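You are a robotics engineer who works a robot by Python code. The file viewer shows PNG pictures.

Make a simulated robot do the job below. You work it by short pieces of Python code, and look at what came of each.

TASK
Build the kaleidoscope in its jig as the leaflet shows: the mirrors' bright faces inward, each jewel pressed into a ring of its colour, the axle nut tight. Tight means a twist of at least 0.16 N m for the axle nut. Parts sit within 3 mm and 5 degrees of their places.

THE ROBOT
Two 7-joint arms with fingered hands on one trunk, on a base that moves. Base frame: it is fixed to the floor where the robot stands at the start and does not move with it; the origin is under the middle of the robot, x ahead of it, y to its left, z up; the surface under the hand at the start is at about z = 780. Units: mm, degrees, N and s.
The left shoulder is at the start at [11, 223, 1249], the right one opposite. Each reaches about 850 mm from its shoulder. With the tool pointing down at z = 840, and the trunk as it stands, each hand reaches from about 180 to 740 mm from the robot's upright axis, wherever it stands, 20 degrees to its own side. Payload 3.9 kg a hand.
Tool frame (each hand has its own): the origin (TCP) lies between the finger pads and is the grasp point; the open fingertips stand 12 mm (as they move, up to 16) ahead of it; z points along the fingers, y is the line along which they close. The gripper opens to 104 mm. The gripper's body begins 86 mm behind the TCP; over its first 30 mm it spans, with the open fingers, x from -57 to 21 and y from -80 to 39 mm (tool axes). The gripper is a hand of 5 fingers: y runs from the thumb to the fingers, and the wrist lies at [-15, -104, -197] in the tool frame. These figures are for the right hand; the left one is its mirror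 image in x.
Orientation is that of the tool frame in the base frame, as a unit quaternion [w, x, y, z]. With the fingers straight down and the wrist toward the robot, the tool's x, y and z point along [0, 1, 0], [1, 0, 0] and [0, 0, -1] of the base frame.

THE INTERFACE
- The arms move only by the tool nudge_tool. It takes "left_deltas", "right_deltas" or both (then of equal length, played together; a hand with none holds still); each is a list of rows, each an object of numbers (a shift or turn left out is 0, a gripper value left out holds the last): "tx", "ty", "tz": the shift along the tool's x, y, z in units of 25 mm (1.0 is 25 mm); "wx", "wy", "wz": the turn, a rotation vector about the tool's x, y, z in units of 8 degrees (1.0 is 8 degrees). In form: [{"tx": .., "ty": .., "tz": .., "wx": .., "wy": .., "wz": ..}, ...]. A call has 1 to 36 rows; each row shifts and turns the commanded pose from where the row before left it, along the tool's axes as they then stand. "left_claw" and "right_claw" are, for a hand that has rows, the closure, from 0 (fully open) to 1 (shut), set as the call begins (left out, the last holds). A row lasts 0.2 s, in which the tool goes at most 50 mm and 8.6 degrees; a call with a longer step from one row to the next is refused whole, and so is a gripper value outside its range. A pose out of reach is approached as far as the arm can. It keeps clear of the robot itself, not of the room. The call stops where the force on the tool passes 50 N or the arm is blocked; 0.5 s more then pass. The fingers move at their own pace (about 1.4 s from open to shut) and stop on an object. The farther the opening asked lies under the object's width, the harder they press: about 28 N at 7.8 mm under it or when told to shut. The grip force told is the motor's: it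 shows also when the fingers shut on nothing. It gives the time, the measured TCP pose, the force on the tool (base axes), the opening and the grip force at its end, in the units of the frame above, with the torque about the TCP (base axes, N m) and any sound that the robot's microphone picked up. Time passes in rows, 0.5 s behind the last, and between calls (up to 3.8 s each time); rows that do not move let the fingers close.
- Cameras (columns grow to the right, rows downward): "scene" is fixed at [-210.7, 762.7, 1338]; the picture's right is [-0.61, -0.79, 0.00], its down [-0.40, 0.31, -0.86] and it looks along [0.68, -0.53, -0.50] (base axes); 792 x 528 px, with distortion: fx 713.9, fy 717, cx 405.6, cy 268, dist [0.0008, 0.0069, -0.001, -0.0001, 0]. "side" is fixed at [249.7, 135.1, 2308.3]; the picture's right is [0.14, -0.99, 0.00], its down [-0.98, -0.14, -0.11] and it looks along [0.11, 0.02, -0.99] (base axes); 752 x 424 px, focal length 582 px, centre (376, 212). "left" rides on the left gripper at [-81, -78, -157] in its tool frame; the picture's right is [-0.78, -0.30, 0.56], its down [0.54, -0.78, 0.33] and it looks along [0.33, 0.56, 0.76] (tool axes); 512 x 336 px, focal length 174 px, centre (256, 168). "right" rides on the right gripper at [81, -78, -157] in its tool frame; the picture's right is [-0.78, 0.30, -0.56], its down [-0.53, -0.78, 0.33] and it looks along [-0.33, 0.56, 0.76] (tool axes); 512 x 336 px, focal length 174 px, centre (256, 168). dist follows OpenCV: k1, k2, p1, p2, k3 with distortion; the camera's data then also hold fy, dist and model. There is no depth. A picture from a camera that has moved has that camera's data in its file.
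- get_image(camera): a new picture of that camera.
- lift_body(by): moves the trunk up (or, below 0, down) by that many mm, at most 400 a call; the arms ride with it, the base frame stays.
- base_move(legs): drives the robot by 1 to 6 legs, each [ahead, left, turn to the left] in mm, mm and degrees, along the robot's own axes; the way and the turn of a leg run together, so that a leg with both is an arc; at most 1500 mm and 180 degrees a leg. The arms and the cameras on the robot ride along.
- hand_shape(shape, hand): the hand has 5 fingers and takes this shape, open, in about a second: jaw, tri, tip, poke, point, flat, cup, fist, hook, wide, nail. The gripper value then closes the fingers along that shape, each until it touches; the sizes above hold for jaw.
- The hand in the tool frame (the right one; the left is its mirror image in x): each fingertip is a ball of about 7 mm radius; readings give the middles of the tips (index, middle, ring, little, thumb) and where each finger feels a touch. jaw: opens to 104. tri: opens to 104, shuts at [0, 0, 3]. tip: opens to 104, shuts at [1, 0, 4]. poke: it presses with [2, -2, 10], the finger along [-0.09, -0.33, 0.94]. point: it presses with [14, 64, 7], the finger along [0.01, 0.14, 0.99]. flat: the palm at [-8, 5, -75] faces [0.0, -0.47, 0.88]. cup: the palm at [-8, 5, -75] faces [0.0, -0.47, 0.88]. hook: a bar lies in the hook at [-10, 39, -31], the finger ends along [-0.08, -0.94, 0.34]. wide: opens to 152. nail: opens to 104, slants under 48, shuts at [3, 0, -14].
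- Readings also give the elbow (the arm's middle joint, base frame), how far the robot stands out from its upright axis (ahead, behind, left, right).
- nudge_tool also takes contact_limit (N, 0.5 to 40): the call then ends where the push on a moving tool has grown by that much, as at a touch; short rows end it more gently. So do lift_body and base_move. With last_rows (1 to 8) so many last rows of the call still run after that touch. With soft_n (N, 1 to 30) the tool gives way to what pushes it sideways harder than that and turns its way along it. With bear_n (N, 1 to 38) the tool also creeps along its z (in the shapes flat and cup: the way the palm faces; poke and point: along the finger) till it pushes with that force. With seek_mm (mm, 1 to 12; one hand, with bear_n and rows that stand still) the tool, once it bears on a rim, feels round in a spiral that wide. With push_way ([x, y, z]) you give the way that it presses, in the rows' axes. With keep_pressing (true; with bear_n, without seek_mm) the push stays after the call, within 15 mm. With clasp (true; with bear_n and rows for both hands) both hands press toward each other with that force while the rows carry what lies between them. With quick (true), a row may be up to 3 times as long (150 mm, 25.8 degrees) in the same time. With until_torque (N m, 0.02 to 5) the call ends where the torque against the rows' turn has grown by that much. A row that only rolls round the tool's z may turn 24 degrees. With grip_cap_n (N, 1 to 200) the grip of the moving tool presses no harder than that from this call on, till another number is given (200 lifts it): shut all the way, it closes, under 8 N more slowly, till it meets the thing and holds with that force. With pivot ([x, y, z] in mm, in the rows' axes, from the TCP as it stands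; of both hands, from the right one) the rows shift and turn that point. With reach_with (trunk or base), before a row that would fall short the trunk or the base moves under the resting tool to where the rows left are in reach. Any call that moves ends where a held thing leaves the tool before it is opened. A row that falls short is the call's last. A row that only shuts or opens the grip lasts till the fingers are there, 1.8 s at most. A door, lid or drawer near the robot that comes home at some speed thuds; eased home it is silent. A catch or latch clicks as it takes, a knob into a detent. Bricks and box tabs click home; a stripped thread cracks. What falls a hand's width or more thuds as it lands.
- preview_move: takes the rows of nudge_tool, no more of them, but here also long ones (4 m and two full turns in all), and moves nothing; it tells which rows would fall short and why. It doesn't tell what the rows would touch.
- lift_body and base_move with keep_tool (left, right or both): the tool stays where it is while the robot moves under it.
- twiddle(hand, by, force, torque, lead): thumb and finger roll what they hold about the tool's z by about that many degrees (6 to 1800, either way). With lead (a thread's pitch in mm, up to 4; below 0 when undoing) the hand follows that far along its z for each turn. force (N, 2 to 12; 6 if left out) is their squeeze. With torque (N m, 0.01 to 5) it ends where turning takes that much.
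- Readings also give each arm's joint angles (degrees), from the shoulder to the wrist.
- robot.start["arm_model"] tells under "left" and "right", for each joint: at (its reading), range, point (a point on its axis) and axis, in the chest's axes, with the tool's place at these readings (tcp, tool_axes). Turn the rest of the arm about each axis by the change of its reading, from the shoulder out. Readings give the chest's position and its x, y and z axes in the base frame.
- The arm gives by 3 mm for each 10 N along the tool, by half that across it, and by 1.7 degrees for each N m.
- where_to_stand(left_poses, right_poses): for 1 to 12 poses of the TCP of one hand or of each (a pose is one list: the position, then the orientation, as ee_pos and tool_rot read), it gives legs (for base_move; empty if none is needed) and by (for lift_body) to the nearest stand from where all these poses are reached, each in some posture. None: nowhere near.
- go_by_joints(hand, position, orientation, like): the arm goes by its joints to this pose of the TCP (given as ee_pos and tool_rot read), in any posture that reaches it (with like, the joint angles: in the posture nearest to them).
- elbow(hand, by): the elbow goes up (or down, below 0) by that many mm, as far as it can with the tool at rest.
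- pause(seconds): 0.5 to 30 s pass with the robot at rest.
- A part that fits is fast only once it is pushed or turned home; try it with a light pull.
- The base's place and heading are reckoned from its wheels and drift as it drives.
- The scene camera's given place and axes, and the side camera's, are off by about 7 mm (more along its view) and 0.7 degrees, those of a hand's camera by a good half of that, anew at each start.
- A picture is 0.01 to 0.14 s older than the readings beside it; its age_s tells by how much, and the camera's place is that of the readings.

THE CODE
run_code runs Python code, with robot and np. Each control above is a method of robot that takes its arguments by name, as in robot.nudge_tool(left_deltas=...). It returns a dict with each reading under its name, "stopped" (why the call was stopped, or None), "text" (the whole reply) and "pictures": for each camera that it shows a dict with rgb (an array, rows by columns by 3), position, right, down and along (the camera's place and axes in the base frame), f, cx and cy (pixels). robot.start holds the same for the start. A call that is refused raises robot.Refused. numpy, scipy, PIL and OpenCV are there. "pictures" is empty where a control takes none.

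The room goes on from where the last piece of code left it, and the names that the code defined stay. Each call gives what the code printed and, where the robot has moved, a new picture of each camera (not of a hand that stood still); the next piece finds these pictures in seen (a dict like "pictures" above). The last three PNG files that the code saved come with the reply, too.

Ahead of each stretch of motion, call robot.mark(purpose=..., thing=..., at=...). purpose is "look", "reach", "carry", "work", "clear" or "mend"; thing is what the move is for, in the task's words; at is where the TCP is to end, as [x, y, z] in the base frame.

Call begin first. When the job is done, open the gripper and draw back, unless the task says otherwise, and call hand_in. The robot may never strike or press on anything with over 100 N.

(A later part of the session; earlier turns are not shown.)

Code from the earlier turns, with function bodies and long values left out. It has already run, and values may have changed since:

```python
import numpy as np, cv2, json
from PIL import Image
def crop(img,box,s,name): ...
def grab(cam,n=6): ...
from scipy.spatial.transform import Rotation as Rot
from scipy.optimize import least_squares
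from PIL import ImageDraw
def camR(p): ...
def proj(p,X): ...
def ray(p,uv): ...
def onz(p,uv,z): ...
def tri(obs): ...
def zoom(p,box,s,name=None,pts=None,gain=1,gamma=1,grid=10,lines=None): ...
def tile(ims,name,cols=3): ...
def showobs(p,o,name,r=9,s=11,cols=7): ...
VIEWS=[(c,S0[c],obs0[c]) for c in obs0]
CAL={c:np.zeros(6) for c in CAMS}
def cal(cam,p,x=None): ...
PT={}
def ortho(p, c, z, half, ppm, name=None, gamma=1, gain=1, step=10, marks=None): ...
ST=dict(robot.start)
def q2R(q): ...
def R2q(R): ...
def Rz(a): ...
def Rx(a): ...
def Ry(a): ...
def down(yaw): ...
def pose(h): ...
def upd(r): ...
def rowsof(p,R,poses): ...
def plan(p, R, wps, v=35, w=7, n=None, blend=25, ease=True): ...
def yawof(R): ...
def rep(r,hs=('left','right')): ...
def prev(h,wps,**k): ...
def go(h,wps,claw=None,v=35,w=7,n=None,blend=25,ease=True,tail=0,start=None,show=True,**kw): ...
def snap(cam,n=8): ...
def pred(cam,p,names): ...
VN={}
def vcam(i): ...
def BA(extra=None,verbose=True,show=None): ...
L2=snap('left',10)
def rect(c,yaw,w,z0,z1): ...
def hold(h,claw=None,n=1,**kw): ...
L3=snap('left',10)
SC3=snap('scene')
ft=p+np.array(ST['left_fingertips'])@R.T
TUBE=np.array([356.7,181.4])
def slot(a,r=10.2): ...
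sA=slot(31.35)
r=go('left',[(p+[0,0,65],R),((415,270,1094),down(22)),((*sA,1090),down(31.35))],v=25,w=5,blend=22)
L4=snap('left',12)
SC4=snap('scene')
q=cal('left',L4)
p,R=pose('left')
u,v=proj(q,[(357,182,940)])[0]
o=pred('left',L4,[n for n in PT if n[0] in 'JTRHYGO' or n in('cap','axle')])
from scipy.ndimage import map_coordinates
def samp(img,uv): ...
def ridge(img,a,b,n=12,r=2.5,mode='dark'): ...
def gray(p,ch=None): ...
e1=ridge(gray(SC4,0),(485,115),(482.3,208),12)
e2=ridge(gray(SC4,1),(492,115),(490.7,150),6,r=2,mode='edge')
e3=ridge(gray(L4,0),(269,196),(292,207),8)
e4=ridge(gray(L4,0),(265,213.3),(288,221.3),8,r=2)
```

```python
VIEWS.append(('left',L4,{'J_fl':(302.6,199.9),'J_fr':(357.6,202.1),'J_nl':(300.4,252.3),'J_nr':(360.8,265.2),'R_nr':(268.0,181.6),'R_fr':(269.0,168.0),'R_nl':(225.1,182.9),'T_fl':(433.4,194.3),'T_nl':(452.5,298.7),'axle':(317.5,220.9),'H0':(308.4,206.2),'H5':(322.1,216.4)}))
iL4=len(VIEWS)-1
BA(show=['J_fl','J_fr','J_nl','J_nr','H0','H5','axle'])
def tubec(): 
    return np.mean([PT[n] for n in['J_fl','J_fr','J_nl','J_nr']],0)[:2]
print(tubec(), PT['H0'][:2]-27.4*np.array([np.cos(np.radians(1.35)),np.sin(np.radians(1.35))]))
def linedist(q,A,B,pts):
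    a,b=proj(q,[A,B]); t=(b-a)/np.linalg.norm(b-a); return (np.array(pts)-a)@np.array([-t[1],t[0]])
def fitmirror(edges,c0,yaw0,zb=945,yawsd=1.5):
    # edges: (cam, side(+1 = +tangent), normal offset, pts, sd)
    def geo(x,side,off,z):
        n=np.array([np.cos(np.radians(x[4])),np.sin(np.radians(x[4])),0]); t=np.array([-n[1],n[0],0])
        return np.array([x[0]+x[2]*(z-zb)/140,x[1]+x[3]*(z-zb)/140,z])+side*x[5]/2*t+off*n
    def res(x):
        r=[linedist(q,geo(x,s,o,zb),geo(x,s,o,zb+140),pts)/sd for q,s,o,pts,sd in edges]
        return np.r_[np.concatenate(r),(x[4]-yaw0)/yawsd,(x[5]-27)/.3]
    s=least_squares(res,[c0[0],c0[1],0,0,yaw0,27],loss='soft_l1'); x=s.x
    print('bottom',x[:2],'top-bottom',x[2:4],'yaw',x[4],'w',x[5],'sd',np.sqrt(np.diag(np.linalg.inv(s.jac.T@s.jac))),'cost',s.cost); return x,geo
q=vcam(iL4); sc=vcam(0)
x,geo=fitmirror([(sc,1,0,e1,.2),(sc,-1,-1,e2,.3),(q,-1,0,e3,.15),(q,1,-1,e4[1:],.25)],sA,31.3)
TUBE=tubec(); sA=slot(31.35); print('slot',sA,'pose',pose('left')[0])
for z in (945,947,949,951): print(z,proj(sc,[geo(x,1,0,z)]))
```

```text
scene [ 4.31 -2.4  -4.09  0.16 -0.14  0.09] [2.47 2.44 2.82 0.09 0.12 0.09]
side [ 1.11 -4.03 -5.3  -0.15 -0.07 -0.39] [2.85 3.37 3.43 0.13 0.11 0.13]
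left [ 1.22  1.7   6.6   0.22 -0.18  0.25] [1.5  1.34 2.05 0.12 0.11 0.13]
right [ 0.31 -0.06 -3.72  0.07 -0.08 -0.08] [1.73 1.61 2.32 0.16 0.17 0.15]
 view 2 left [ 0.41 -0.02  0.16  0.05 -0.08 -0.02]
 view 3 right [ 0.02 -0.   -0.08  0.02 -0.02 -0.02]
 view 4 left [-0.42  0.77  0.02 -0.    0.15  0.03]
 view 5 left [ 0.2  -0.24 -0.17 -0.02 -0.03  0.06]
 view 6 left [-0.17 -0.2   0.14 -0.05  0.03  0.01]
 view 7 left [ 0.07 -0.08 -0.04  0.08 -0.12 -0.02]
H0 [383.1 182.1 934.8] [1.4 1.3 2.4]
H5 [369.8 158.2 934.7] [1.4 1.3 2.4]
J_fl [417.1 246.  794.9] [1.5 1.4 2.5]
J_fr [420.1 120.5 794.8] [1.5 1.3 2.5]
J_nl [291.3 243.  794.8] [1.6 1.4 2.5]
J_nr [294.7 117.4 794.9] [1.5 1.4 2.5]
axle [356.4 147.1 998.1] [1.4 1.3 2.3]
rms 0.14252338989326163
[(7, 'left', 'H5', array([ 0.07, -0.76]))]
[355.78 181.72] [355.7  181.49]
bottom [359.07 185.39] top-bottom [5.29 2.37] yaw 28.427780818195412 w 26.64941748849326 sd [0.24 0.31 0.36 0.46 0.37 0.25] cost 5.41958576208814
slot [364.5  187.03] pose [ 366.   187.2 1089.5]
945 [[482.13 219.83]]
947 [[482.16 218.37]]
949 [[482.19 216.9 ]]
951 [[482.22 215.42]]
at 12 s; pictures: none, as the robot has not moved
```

```python
x2,geo=fitmirror([(sc,1,0,e1,.2),(q,-1,0,e3,.15)],sA,30.3,yawsd=.01)
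print(linedist(sc,geo(x2,-1,-1,945),geo(x2,-1,-1,1085),e2),linedist(q,geo(x2,1,-1,945),geo(x2,1,-1,1085),e4[1:]))
def align(a,b):
    a=np.array(a,float)/np.linalg.norm(a); b=np.array(b,float)/np.linalg.norm(b); v=np.cross(a,b); s=np.linalg.norm(v)
    return np.eye(3) if s<1e-9 else Rot.from_rotvec(v/s*np.arctan2(s,a@b)).as_matrix()
def mirror_target(x,geo,zbot,sl,yaw,znew):
    p,R=pose('left'); B=geo(x,0,0,zbot); A=Rz(yaw-x[4])@align([x[2],x[3],140],[0,0,1])
    return np.array([*sl,znew])+A@(p-B),A@R
pt,Rt=mirror_target(x2,geo,948.5,sA,31.35,941); print(pt,Rt[:,2])
r=go('left',[(pt,Rt)],n=3)
L5=snap('left',12); SC5=snap('scene')
def medges(cam,p,x,geo,side,off,z0,z1,n=8,r=2.5,mode='dark',ch=0):
    a,b=proj(cam,[geo(x,side,off,z0),geo(x,side,off,z1)]); return ridge(gray(p,ch),a,b,n,r,mode)
xs=np.array([*sA,0,0,31.35,27]); q=cal('left',L5)
e1=medges(sc,SC5,xs,geo,1,0,962,1065,12); e3=medges(q,L5,xs,geo,-1,0,1000,1060,8); e4=medges(q,L5,xs,geo,1,-1,975,1035,8,r=1.5)
o=pred('left',L5,['J_fl','J_fr','J_nl','J_nr','T_fl','T_nl','axle','R_nr','R_fr']); print({k:(float(a),float(b)) for k,(a,b) in o.items()})
showobs(L5,o,'a.png',r=8,s=12,cols=5)
tile([zoom(SC5,(465,185,515,235),14,gamma=.6,pts=e1),zoom(L5,(250,185,320,240),12,gamma=.5,pts=np.r_[e3,e4])],'b.png')
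```

```text
bottom [358.87 186.08] top-bottom [5.28 2.39] yaw 30.300000000000423 w 27.000000000573756 sd [0.32 0.35 0.4  0.49 0.01 0.3 ] cost 2.479241446194772
[0.63 0.7  0.71 0.43 0.5  0.52] [0.87 0.71 0.66 0.61 0.51 0.46 0.36]
[ 366.2   185.71 1082.16] [ 0.04  0.02 -1.  ]
rows 3 err [-0.9  -2.21 -0.46] rot err [-0.17  0.1  -0.03]
t 13.0 stopped: None {'left_touch': [[-8.7, 1.6, 4.2], [7.9, 0.7, 2.9], None, None, [-0.1, -1.4, 2.9]], "left joints allow a turn about the tool's z of": [280.0, -50.0]}
  left [ 365.3  183.5 1081.7] yaw 32.4 z [0.037, 0.021, -0.999] F [0.1, 1.0, 0.1] M [0.01, 0.02, -0.01] open 0.0 grip 7.3 
    q [92.4, 44.6, -87.0, 137.8, 60.1, -113.4, 118.0] elbow [259.4, 439.9, 1263.9]
{'J_fl': (302.7, 203.2), 'J_fr': (359.0, 206.6), 'J_nl': (298.2, 256.7), 'J_nr': (360.5, 272.2), 'T_fl': (438.3, 200.7), 'T_nl': (457.7, 311.6), 'axle': (314.0, 222.2), 'R_nr': (268.6, 183.8), 'R_fr': (270.8, 169.9)}
at 13 s; pictures: scene, left, side, a.png, b.png
```

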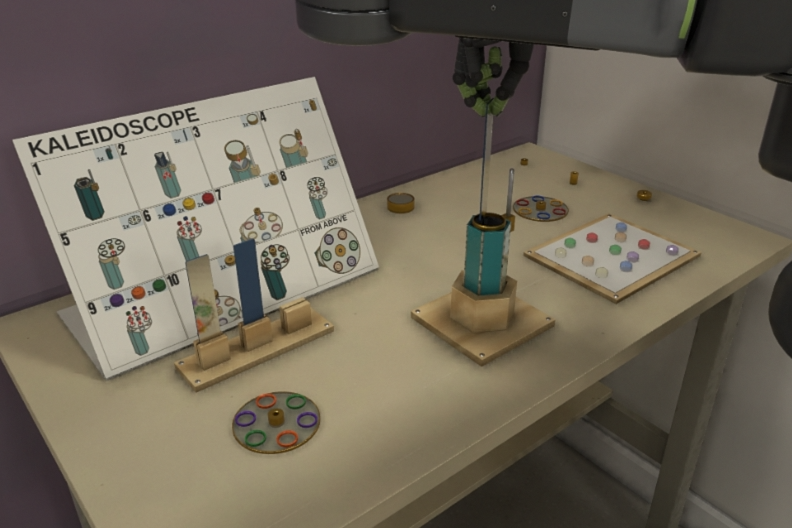

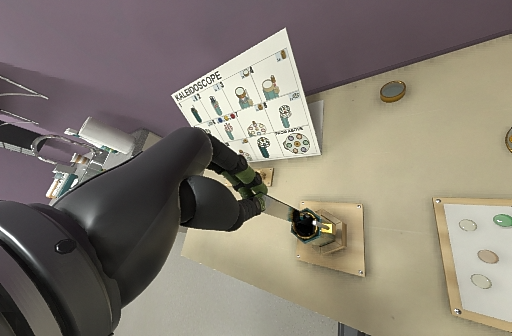

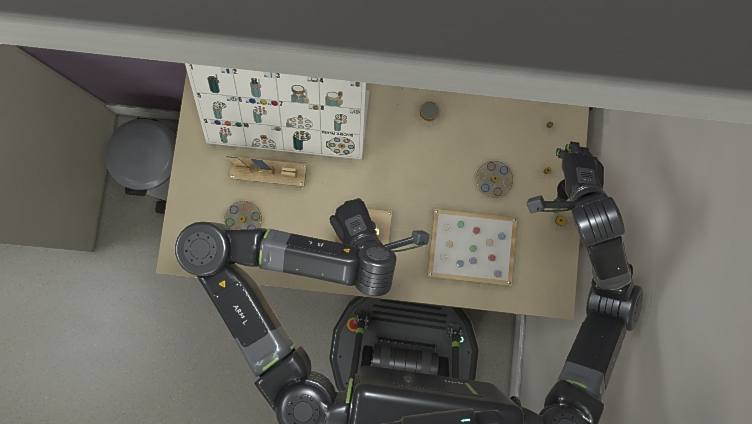

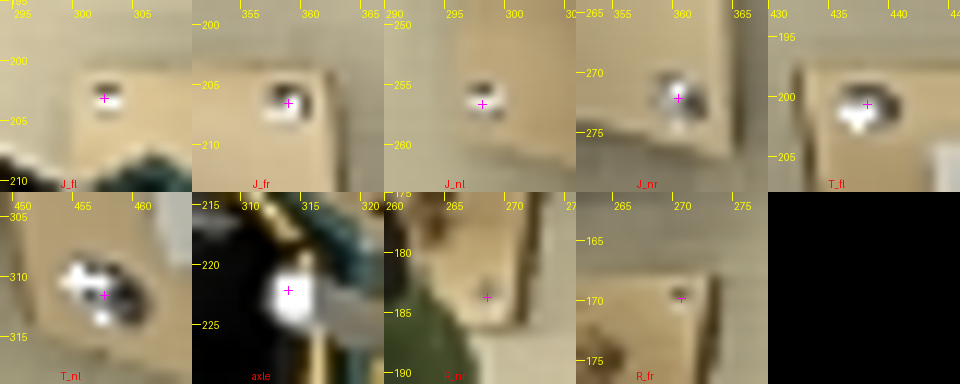

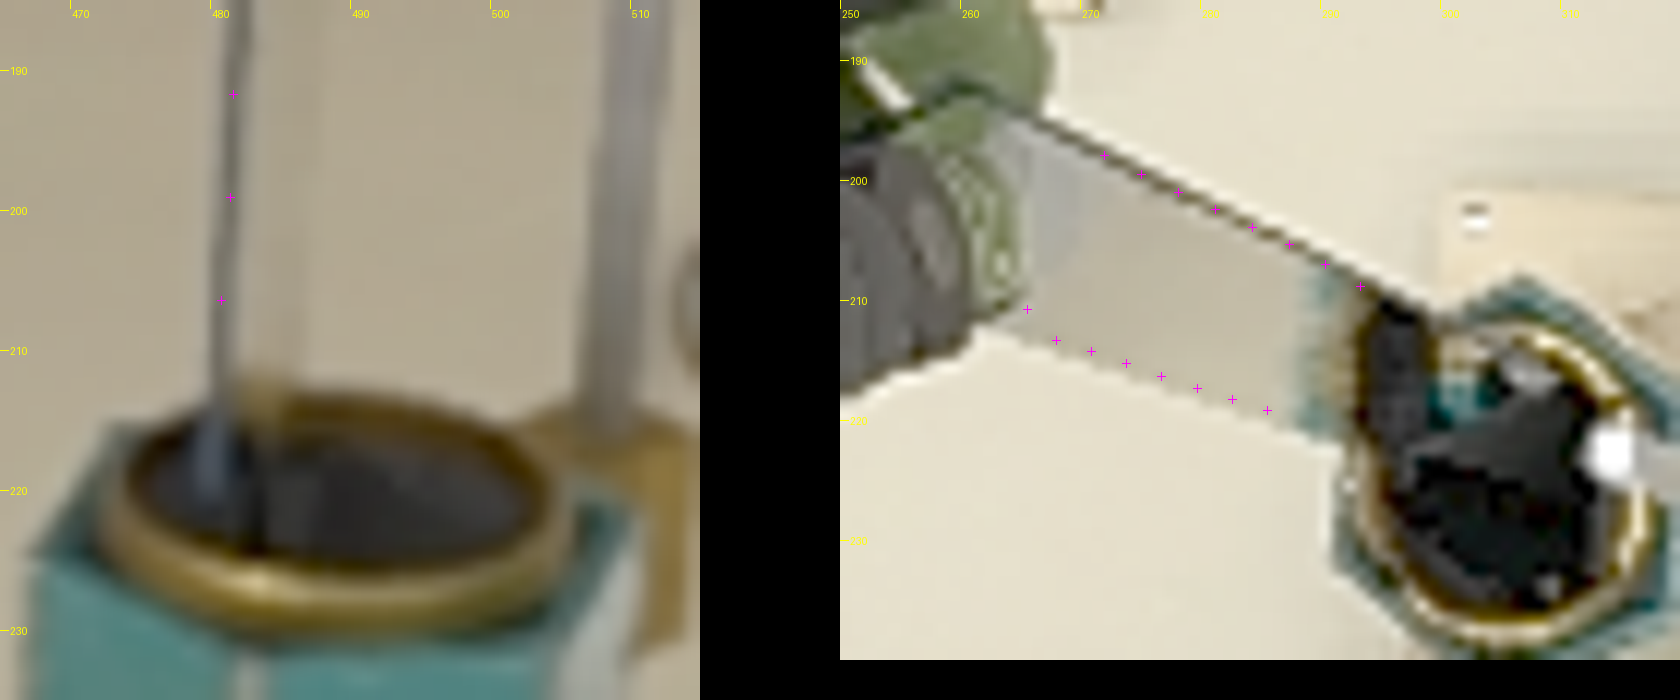

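```python
VIEWS.append(('left',L5,{'J_fl':(302.9,203.3),'J_fr':(358.8,206.7),'J_nl':(298.4,256.6),'J_nr':(360.4,272.3),'T_fl':(438.2,200.8),'T_nl':(457.5,311.4),'R_nr':(268.6,183.8),'R_fr':(270.7,170.0)}))
BA(verbose=False); q=vcam(len(VIEWS)-1); sc=vcam(0); TUBE=tubec(); sA=slot(31.35); print('slot',sA, VN[len(VIEWS)-1])
x2,geo=fitmirror([(sc,1,0,e1,.2),(q,-1,0,e3[:6],.15)],sA,31.35,yawsd=.01)
print(linedist(q,geo(x2,1,-1,945),geo(x2,1,-1,1085),e4[1:]))
for z in (938,940,942): print(z,proj(sc,[geo(x2,1,0,z)]))
def grooves(z=935):
    L=[]
    for a in (31.35,151.35,271.35):
        n=np.array([np.cos(np.radians(a)),np.sin(np.radians(a))]);t=np.array([-n[1],n[0]])
        L.append([[*(TUBE+n*r+t*s),z] for r,s in [(8.8,14),(11.6,14),(11.6,-14),(8.8,-14),(8.8,14)]])
    return L
tile([zoom(SC5,(465,195,515,235),16,gamma=.5,lines=[proj(sc,g) for g in grooves()[:1]]),zoom(L5,(280,200,330,240),16,gamma=.5,lines=[proj(q,g) for g in grooves()[:1]])],'b.png')
ortho(vcam(4),TUBE,935,28,16,'a.png',gamma=.6,gain=4,step=5,marks=grooves())
```

```text
rms 0.13941843493598688
[(7, 'left', 'H5', array([ 0.07, -0.76]))]
slot [364.48 187.05] [-0.1  -0.11 -0.2  -0.01 -0.01 -0.01]
bottom [362.37 186.36] top-bottom [ 1.27 -0.4 ] yaw 31.349999999998474 w 26.99999999860631 sd [0.53 0.55 0.85 0.9  0.01 0.3 ] cost 3.616290352057045
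[1.1  1.02 0.99 1.01 0.98 0.9  2.47]
938 [[479.91 224.43]]
940 [[479.99 222.98]]
942 [[480.08 221.53]]
at 13 s; pictures: b.png, a.png
```

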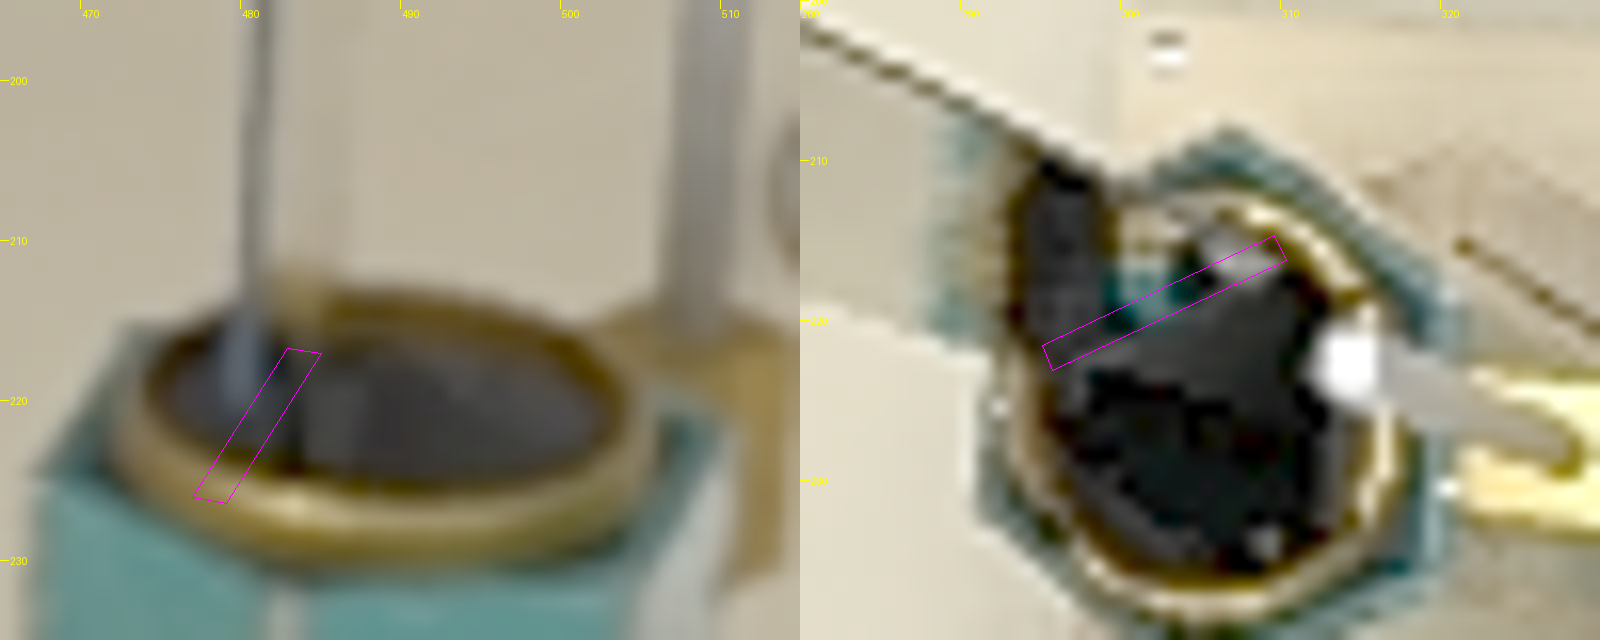

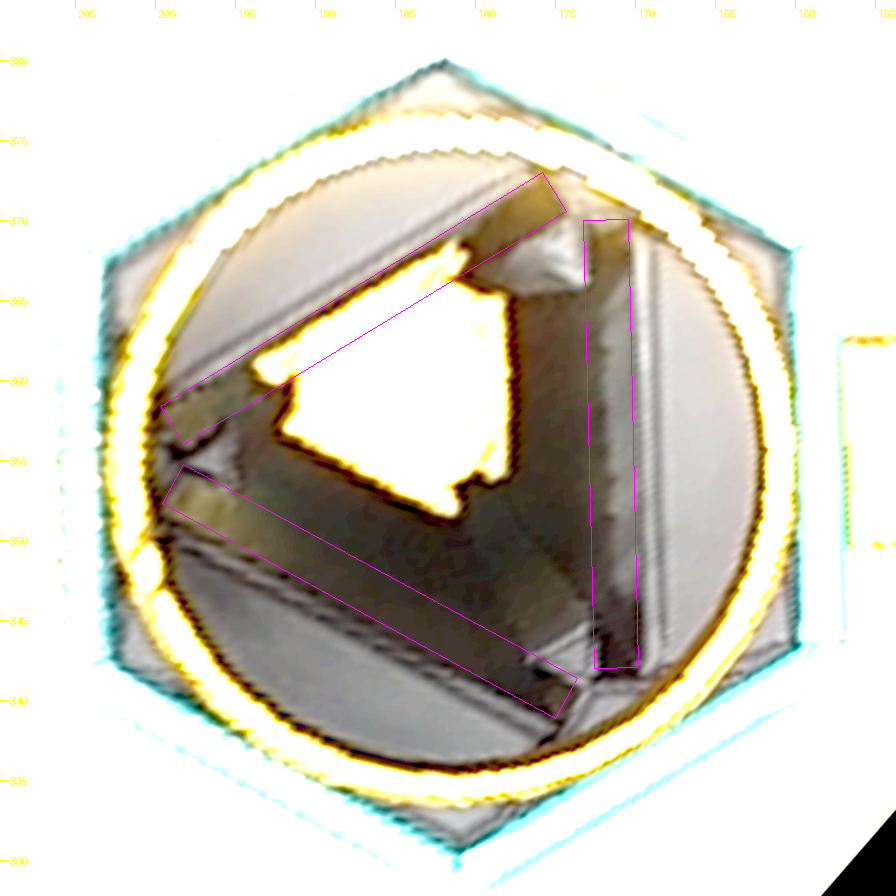

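```python
MW=26.0
def fitmirror(edges,c0,yaw0,zb=945,yawsd=1.5):
    def geo(x,side,off,z):
        n=np.array([np.cos(np.radians(x[4])),np.sin(np.radians(x[4])),0]); t=np.array([-n[1],n[0],0])
        return np.array([x[0]+x[2]*(z-zb)/140,x[1]+x[3]*(z-zb)/140,z])+side*x[5]/2*t+off*n
    def res(x):
        r=[linedist(q,geo(x,s,o,zb),geo(x,s,o,zb+140),pts)/sd for q,s,o,pts,sd in edges]
        return np.r_[np.concatenate(r),(x[4]-yaw0)/yawsd,(x[5]-MW)/.2]
    s=least_squares(res,[c0[0],c0[1],0,0,yaw0,MW],loss='soft_l1'); x=s.x
    n=np.array([np.cos(np.radians(yaw0)),np.sin(np.radians(yaw0))]); t=np.array([-n[1],n[0]]); d=x[:2]-c0
    print('bottom',x[:2],'off n,t %.2f %.2f'%(d@n,d@t),'tilt n,t %.2f %.2f'%(x[2:4]@n,x[2:4]@t),'yaw %.1f w %.1f'%(x[4],x[5]),'sd',np.sqrt(np.diag(np.linalg.inv(s.jac.T@s.jac))),'cost %.1f'%s.cost); return x,geo
e2=medges(sc,SC5,x2,geo,-1,-1,1030,1068,8,r=2,mode='edge',ch=1)
x2,geo=fitmirror([(sc,1,0,e1,.2),(q,-1,0,e3[:6],.15)],sA,31.35,yawsd=.01)
x2,geo=fitmirror([(sc,1,0,e1,.2),(q,-1,0,e3[:6],.15),(q,1,-1,e4[1:-1],.25)],sA,31.35,yawsd=3)
x2,geo=fitmirror([(sc,1,0,e1,.2),(q,-1,0,e3[:6],.15),(sc,-1,-1,e2,.3)],sA,31.35,yawsd=3)
x2,geo=fitmirror([(sc,1,0,e1,.2),(q,-1,0,e3[:6],.15),(sc,-1,-1,e2,.3),(q,1,-1,e4[1:-1],.25)],sA,31.35,yawsd=3)
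```

```text
bottom [362.71 186.19] off n,t -1.95 0.18 tilt n,t 0.87 -1.00 yaw 31.4 w 26.0 sd [0.52 0.55 0.85 0.9  0.01 0.2 ] cost 3.6
bottom [363.06 185.22] off n,t -2.16 -0.83 tilt n,t 0.72 -0.45 yaw 29.3 w 26.0 sd [0.43 0.43 0.7  0.78 0.91 0.2 ] cost 4.2
bottom [362.8  185.45] off n,t -2.26 -0.50 tilt n,t 0.84 -1.02 yaw 29.1 w 26.0 sd [0.53 0.59 0.85 0.9  0.43 0.2 ] cost 4.4
bottom [363.04 185.22] off n,t -2.18 -0.81 tilt n,t 0.71 -0.53 yaw 29.1 w 26.0 sd [0.38 0.42 0.65 0.7  0.36 0.16] cost 4.7
at 13 s; pictures: none, as the robot has not moved
```

```python
pt,Rt=mirror_target(x2,geo,942,sA,31.35,939); print(pt,Rt[:,2])
r=go('left',[(pt,Rt)],n=2)
def track_view(cam,p,iref,names,r=4):
    # landmarks by template warp from a near view, then per-view pose
    c,pr,o=VIEWS[iref]; qr=vcam(iref); q=cal(cam,p); out={}
    g0=gray(pr);g1=gray(p)
    for n in names:
        if n not in o: continue
        u0=proj(q,[PT[n]])[0]
        if not(6<u0[0]<g1.shape[1]-6 and 6<u0[1]<g1.shape[0]-6): continue
        d=np.stack(np.meshgrid(np.arange(-r,r+.1,.5),np.arange(-r,r+.1,.5)),-1).reshape(-1,2)
        X=np.array([onz(q,u0+k,PT[n][2]) for k in d]); T=samp(g0,proj(qr,X)); T=T-T.mean()
        sh=np.stack(np.meshgrid(np.arange(-2,2.01,.1),np.arange(-2,2.01,.1)),-1).reshape(-1,2)
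        S=samp(g1,u0+sh[:,None,:]+d[None]); S-=S.mean(1,keepdims=True); cc=S@T/np.linalg.norm(S,axis=1)/np.linalg.norm(T)
        if cc.max()>.6: out[n]=tuple(u0+sh[np.argmax(cc)])
    return out
def locview(cam,p,o):
    ns=list(o); X=[PT[n] for n in ns]; U=np.array([o[n] for n in ns])
    s=least_squares(lambda v:np.r_[((proj(cal(cam,p,CAL[cam]+v),X)-U)/.25).ravel(),v/np.array([.6,.6,.6,.12,.12,.12])],np.zeros(6),loss='soft_l1')
    print('view',len(ns),s.x,'cost %.1f'%s.cost); return cal(cam,p,CAL[cam]+s.x)
SCR=['J_fl','J_fr','J_nl','J_nr','T_fl','T_nl','T_fr','T_nr','R_nr','R_fr','R_nl','R_fl']
L6=snap('left',12); SC6=snap('scene')
q=locview('left',L6,track_view('left',L6,len(VIEWS)-1,SCR))
xs=np.array([*sA,0,0,31.35,26])
e1=medges(sc,SC6,xs,geo,1,0,962,1065,14); e2=medges(sc,SC6,xs,geo,-1,-1,1030,1066,8,r=2,mode='edge',ch=1); e3=medges(q,L6,xs,geo,-1,0,1012,1062,8); e4=medges(q,L6,xs,geo,1,-1,975,1025,8,r=1.5)
x2,geo=fitmirror([(sc,1,0,e1,.2),(q,-1,0,e3,.15),(sc,-1,-1,e2,.3),(q,1,-1,e4,.25)],sA,31.35,yawsd=3)
tile([zoom(SC6,(465,185,515,235),14,gamma=.6,pts=e1,lines=[proj(sc,grooves()[0])]),zoom(L6,(250,185,320,240),12,gamma=.5,pts=np.r_[e3,e4],lines=[proj(q,grooves()[0])])],'b.png')
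```

```text
[ 365.94  185.46 1078.71] [ 0.04  0.02 -1.  ]
rows 2 err [-0.64  0.14  0.99] rot err [0.03 0.44 0.14]
t 14.1 stopped: None {'left_touch': [[-9.2, 0.7, 3.3], [8.4, 0.4, 2.8], None, None, [0.5, -1.7, 3.4]], "left joints allow a turn about the tool's z of": [280.0, -50.0]}
  left [ 365.3  185.6 1079.7] yaw 34.7 z [0.034, 0.023, -0.999] F [-0.5, -1.0, 0.5] M [-0.01, -0.04, 0.02] open 0.0 grip 7.5 
    q [96.0, 44.2, -90.7, 137.2, 62.2, -112.2, 121.3] elbow [258.1, 436.6, 1276.0]
view 7 [-0.29  0.14  0.03  0.02  0.06 -0.1 ] cost 10.5
bottom [365.22 185.73] off n,t -0.05 -1.52 tilt n,t 0.88 -0.14 yaw 31.2 w 25.9 sd [0.29 0.33 0.46 0.52 0.36 0.18] cost 6.4
at 14 s; pictures: scene, side, b.png
```

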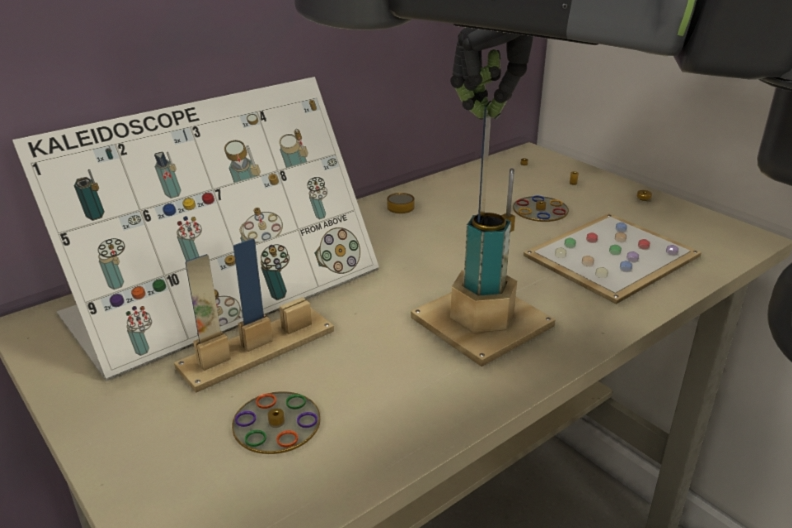

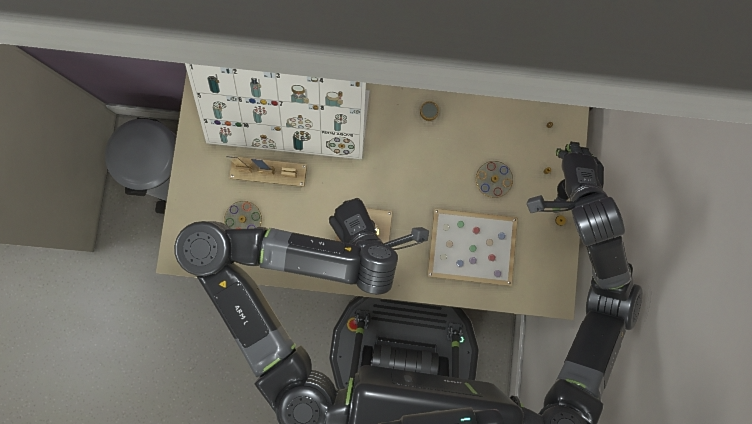

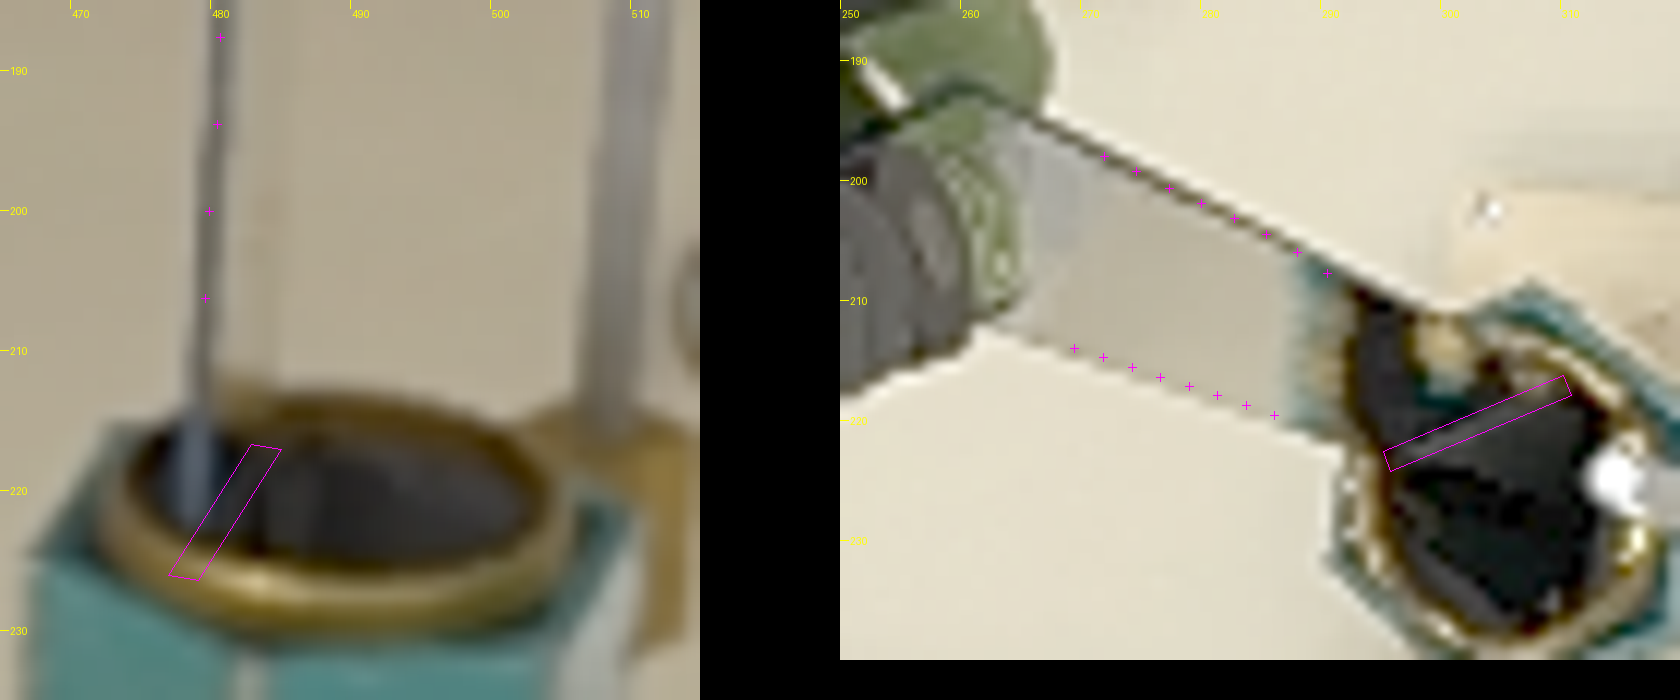

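```python
def nt(a): return np.array([np.cos(np.radians(a)),np.sin(np.radians(a)),0]),np.array([-np.sin(np.radians(a)),np.cos(np.radians(a)),0])
n_,t_=nt(31.35); p,R=pose('left')
def rows_go(h,poses,claw=None,show=True,**kw):
    p,R=pose(h); a={h+'_deltas':rowsof(p,R,poses)}
    if claw is not None: a[h+'_claw']=float(claw)
    r=upd(robot.nudge_tool(**a,**kw))
    if show: print('err',pose(h)[0]-poses[-1][0]); rep(r,(h,))
    return r
p1=p+1.4*t_+[0,0,-1]
r=rows_go('left',[(p1,R)]+[(p1+[0,0,-k],R) for k in (2,4,7,10,14,19,24)],contact_limit=3)
L7=snap('left',8); SC7=snap('scene')
q=locview('left',L7,track_view('left',L7,len(VIEWS)-1,SCR))
e1=medges(sc,SC7,xs,geo,1,0,962,1040,14); e3=medges(q,L7,xs,geo,-1,0,1000,1038,8)
x3,geo=fitmirror([(sc,1,0,e1,.2),(q,-1,0,e3,.15)],sA,31.35,yawsd=.3)
tile([zoom(SC7,(465,185,515,235),14,gamma=.6,pts=e1,lines=[proj(sc,grooves()[0])]),zoom(L7,(250,185,320,245),12,gamma=.5,pts=np.r_[e3],lines=[proj(q,grooves()[0])])],'b.png')
```

```text
err [ 1.13  0.9  -2.2 ]
t 16.4 stopped: None {'left_touch': [[-8.6, 1.1, 4.4], [9.1, 0.8, 4.0], None, None, [-0.1, 0.1, 2.9]], "left joints allow a turn about the tool's z of": [280.0, -50.0]}
  left [ 365.7  187.7 1052.5] yaw 34.6 z [0.034, 0.023, -0.999] F [-0.6, -0.3, -0.6] M [0.02, -0.03, -0.04] open 0.0 grip 7.2 
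    q [106.4, 42.7, -107.2, 137.6, 62.4, -101.8, 127.7] elbow [255.7, 428.8, 1314.8]
view 8 [ 0.06  0.33  0.24  0.06  0.02 -0.06] cost 2.7
bottom [364.21 186.84] off n,t -0.34 -0.04 tilt n,t 1.73 0.88 yaw 31.3 w 26.0 sd [0.4  0.44 0.71 0.82 0.3  0.2 ] cost 2.7
at 16 s; pictures: scene, left, side, b.png
```

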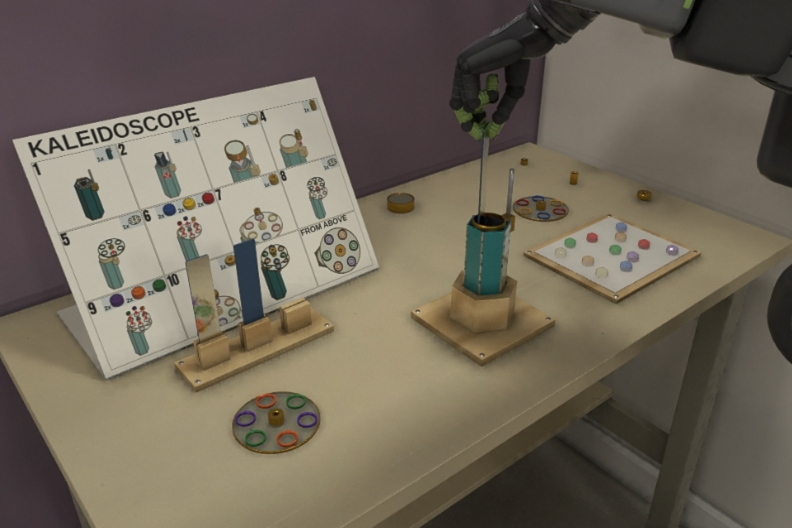

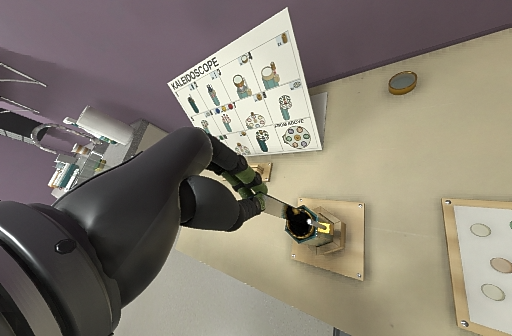

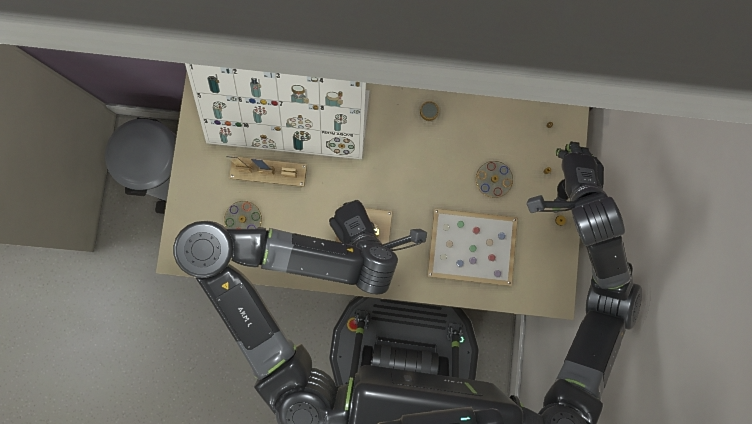

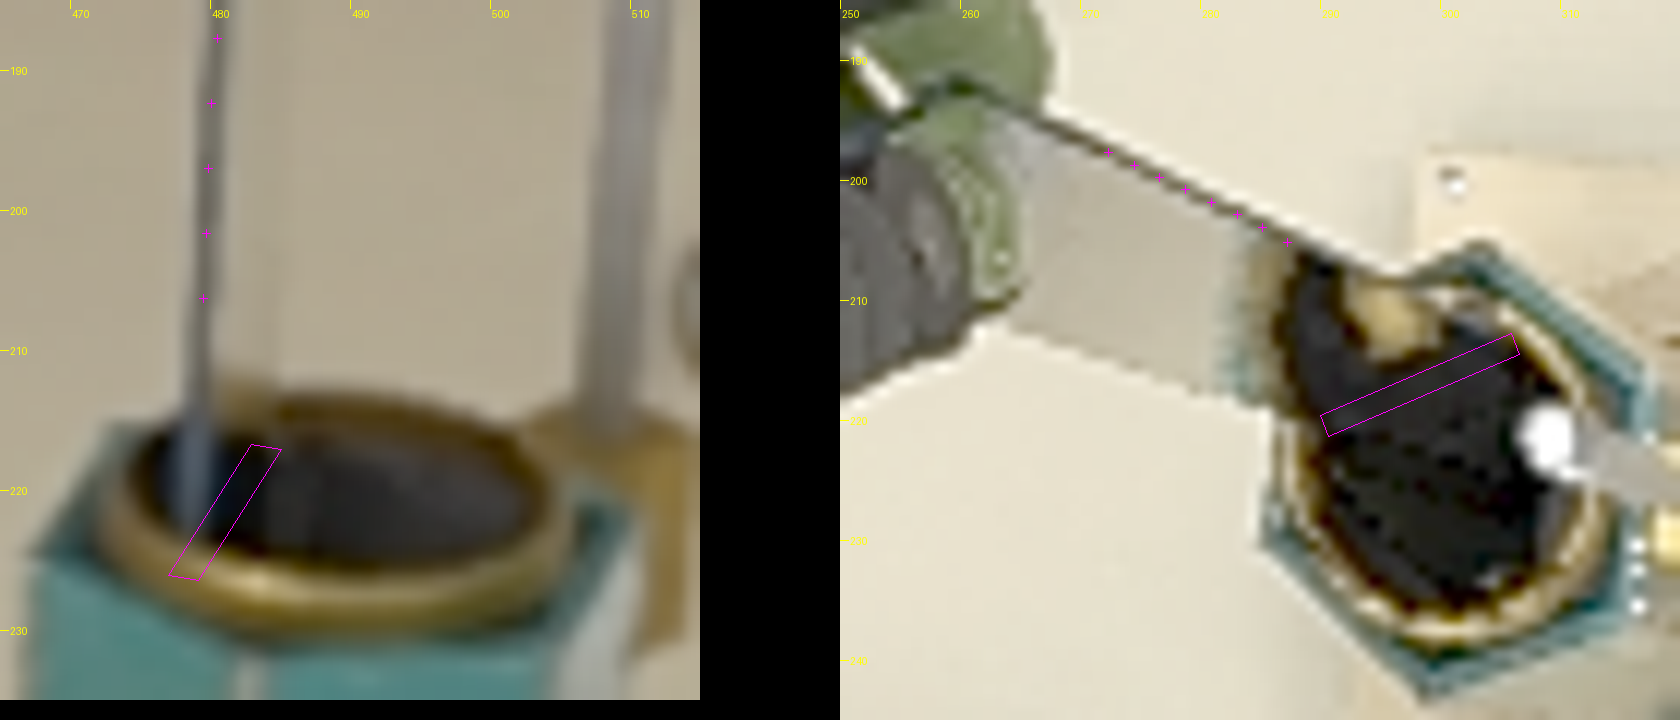

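```python
p,R=pose('left')
def planeview(q,O,U,V,ru,rv,ppm,name=None,gamma=.6,step=10):
    nu=int((ru[1]-ru[0])*ppm); nv=int((rv[1]-rv[0])*ppm); i,j=np.mgrid[0:nv,0:nu]
    X=np.array(O)+(ru[0]+(j.ravel()+.5)/ppm)[:,None]*np.array(U)+(rv[0]+(i.ravel()+.5)/ppm)[:,None]*np.array(V)
    uv=(proj(q,X)-.5).astype(np.float32).reshape(nv,nu,2); img=cv2.remap(q['rgb'],uv[...,0],uv[...,1],cv2.INTER_CUBIC)
    im=Image.fromarray((255*(img/255.)**gamma).astype(np.uint8)); d=ImageDraw.Draw(im)
    for a in range(-(-int(ru[0])//step)*step,int(ru[1]),step): d.line([((a-ru[0])*ppm,0),((a-ru[0])*ppm,nv)],fill=(90,90,0)); d.text(((a-ru[0])*ppm+2,2),str(a),fill=(255,255,0))
    for a in range(-(-int(rv[0])//step)*step,int(rv[1]),step): d.line([(0,(a-rv[0])*ppm),(nu,(a-rv[0])*ppm)],fill=(90,90,0)); d.text((2,(a-rv[0])*ppm),str(a),fill=(255,255,0))
    if name: im.save(name)
    return im
planeview(cal('scene',SC7),p+R[:,0]*9,-R[:,1],R[:,2],(-70,70),(-100,30),6,'a.png')
p1=p-1.0*n_-0.5*t_
r=rows_go('left',[(p1+[0,0,-k],R) for k in np.linspace(5,p[2]-953,19)],contact_limit=4)
L8=snap('left',8); SC8=snap('scene')
tile([zoom(SC8,(440,160,540,245),8,gamma=.6),zoom(L8,(220,160,330,260),8,gamma=.5)],'b.png')
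```

```text
err [ 1.19 -0.95  2.8 ]
t 20.9 stopped: None {'left_touch': [[-8.2, 0.1, 4.0], [10.5, 1.5, 3.2], None, None, [-0.6, -0.6, 2.6]], "left joints allow a turn about the tool's z of": [80.0, -50.0]}
  left [366.3 185.8 955.8] yaw 34.6 z [0.034, 0.023, -0.999] F [0.5, -1.2, -0.1] M [-0.01, -0.04, 0.0] open 0.0 grip 7.7 
    q [95.1, 39.2, -118.1, 134.1, 45.9, -97.1, 135.0] elbow [276.0, 414.6, 1257.7]
at 21 s; pictures: scene, left, side, a.png, b.png
```

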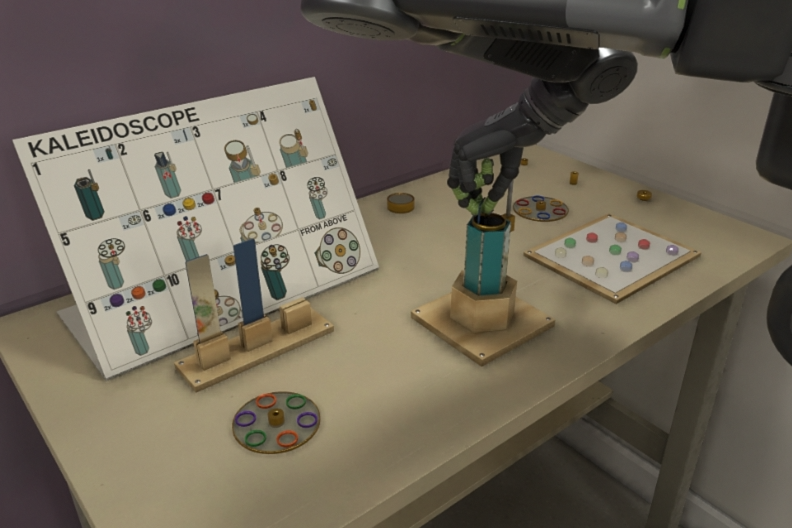

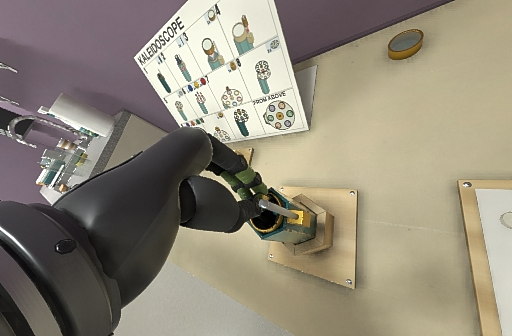

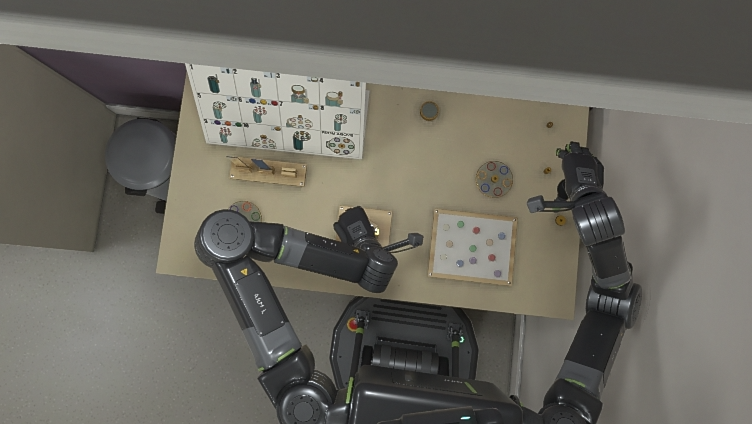

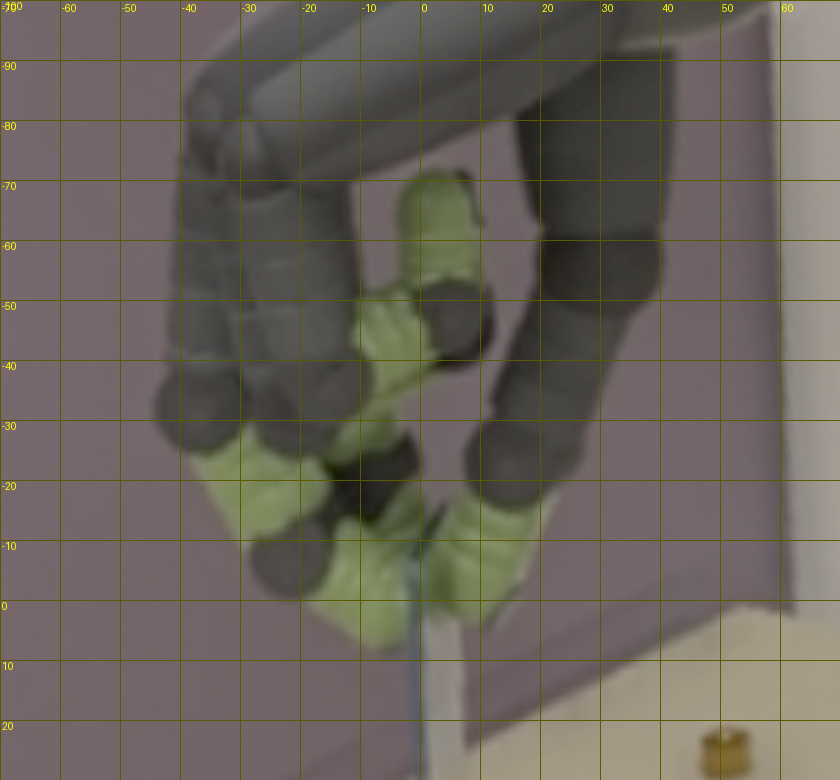

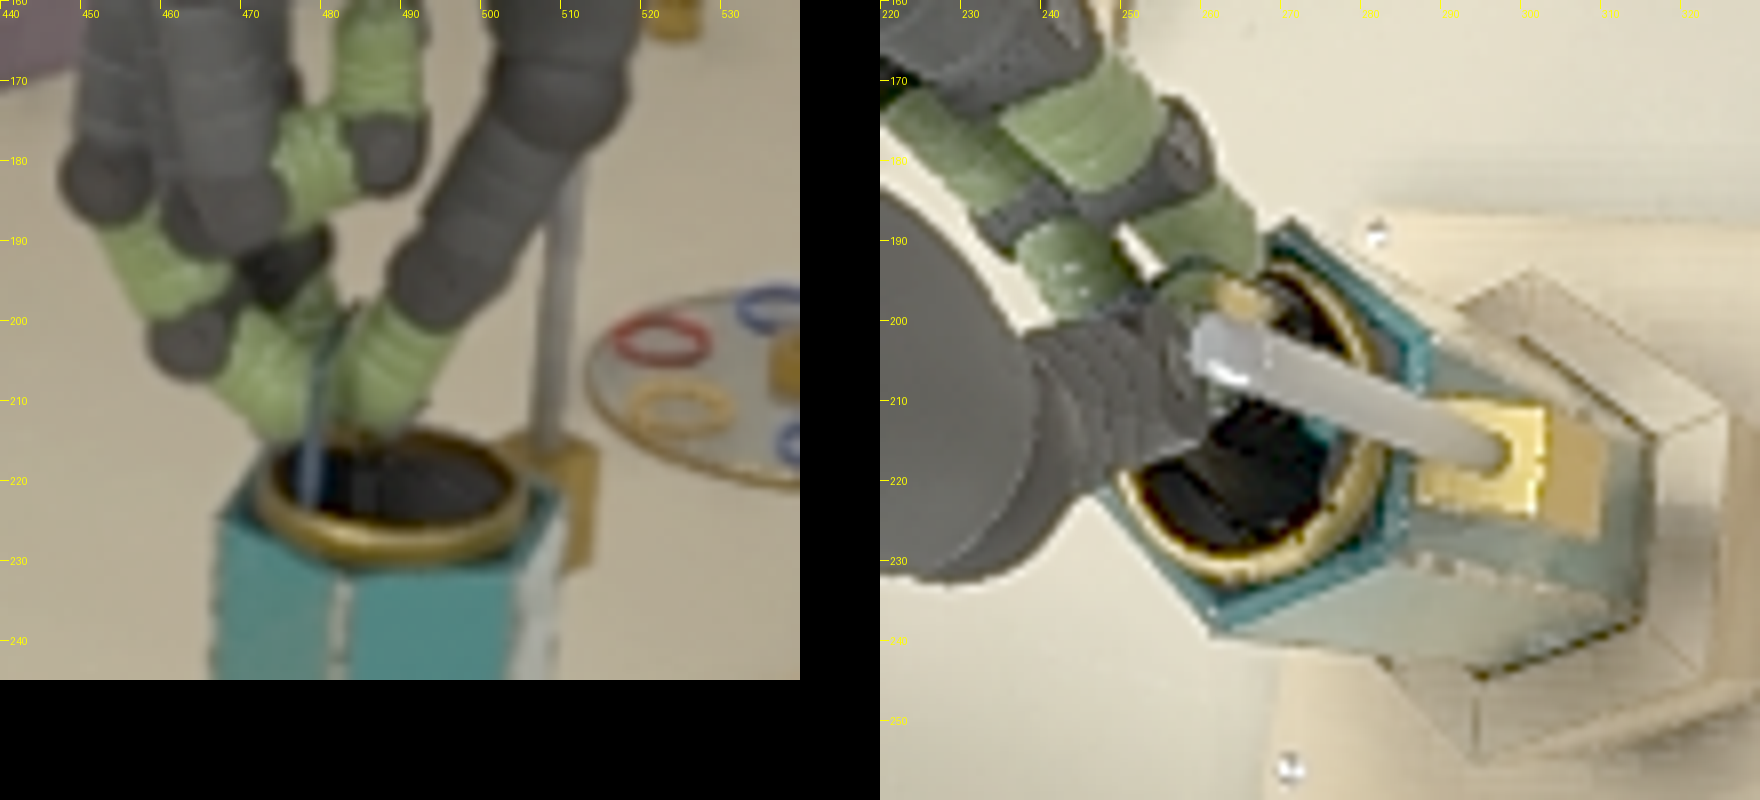

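```python
RM=Rz(-31.3)@pose('left')[1]   # tool attitude for an upright mirror with normal along x
robot.mark(purpose='clear',thing='first mirror',at=[435,268,965])
p,R=pose('left')
poses=[(p,R)]*3+plan(p,R,[(p+[3,8,14],R),((435,268,962),Rz(5)@RM)],v=25,w=6)
r=rows_go('left',poses,claw=0.8)
L9=snap('left',12); SC9=snap('scene')
q=locview('left',L9,track_view('left',L9,4,SCR))
ortho(q,TUBE,937,30,14,'a.png',gamma=.6,gain=2,step=5,marks=grooves())
zoom(SC9,(440,160,540,245),8,'b.png',gamma=.6)
```

```text
err [-1.1  0.8 -0.8]
t 25.4 stopped: None {"left joints allow a turn about the tool's z of": [40.0, -100.0]}
  left [433.9 268.8 961.2] yaw 8.3 z [0.049, 0.005, -0.999] F [0.2, -0.6, -0.3] M [0.02, 0.01, -0.02] open 21.2 grip 0.0 
    q [101.1, 62.8, -123.2, 125.6, 36.3, -61.5, 91.0] elbow [174.6, 509.1, 1270.0]
view 5 [-0.14  0.1   0.41 -0.01  0.04 -0.01] cost 0.7
at 25 s; pictures: scene, left, side, a.png, b.png
```

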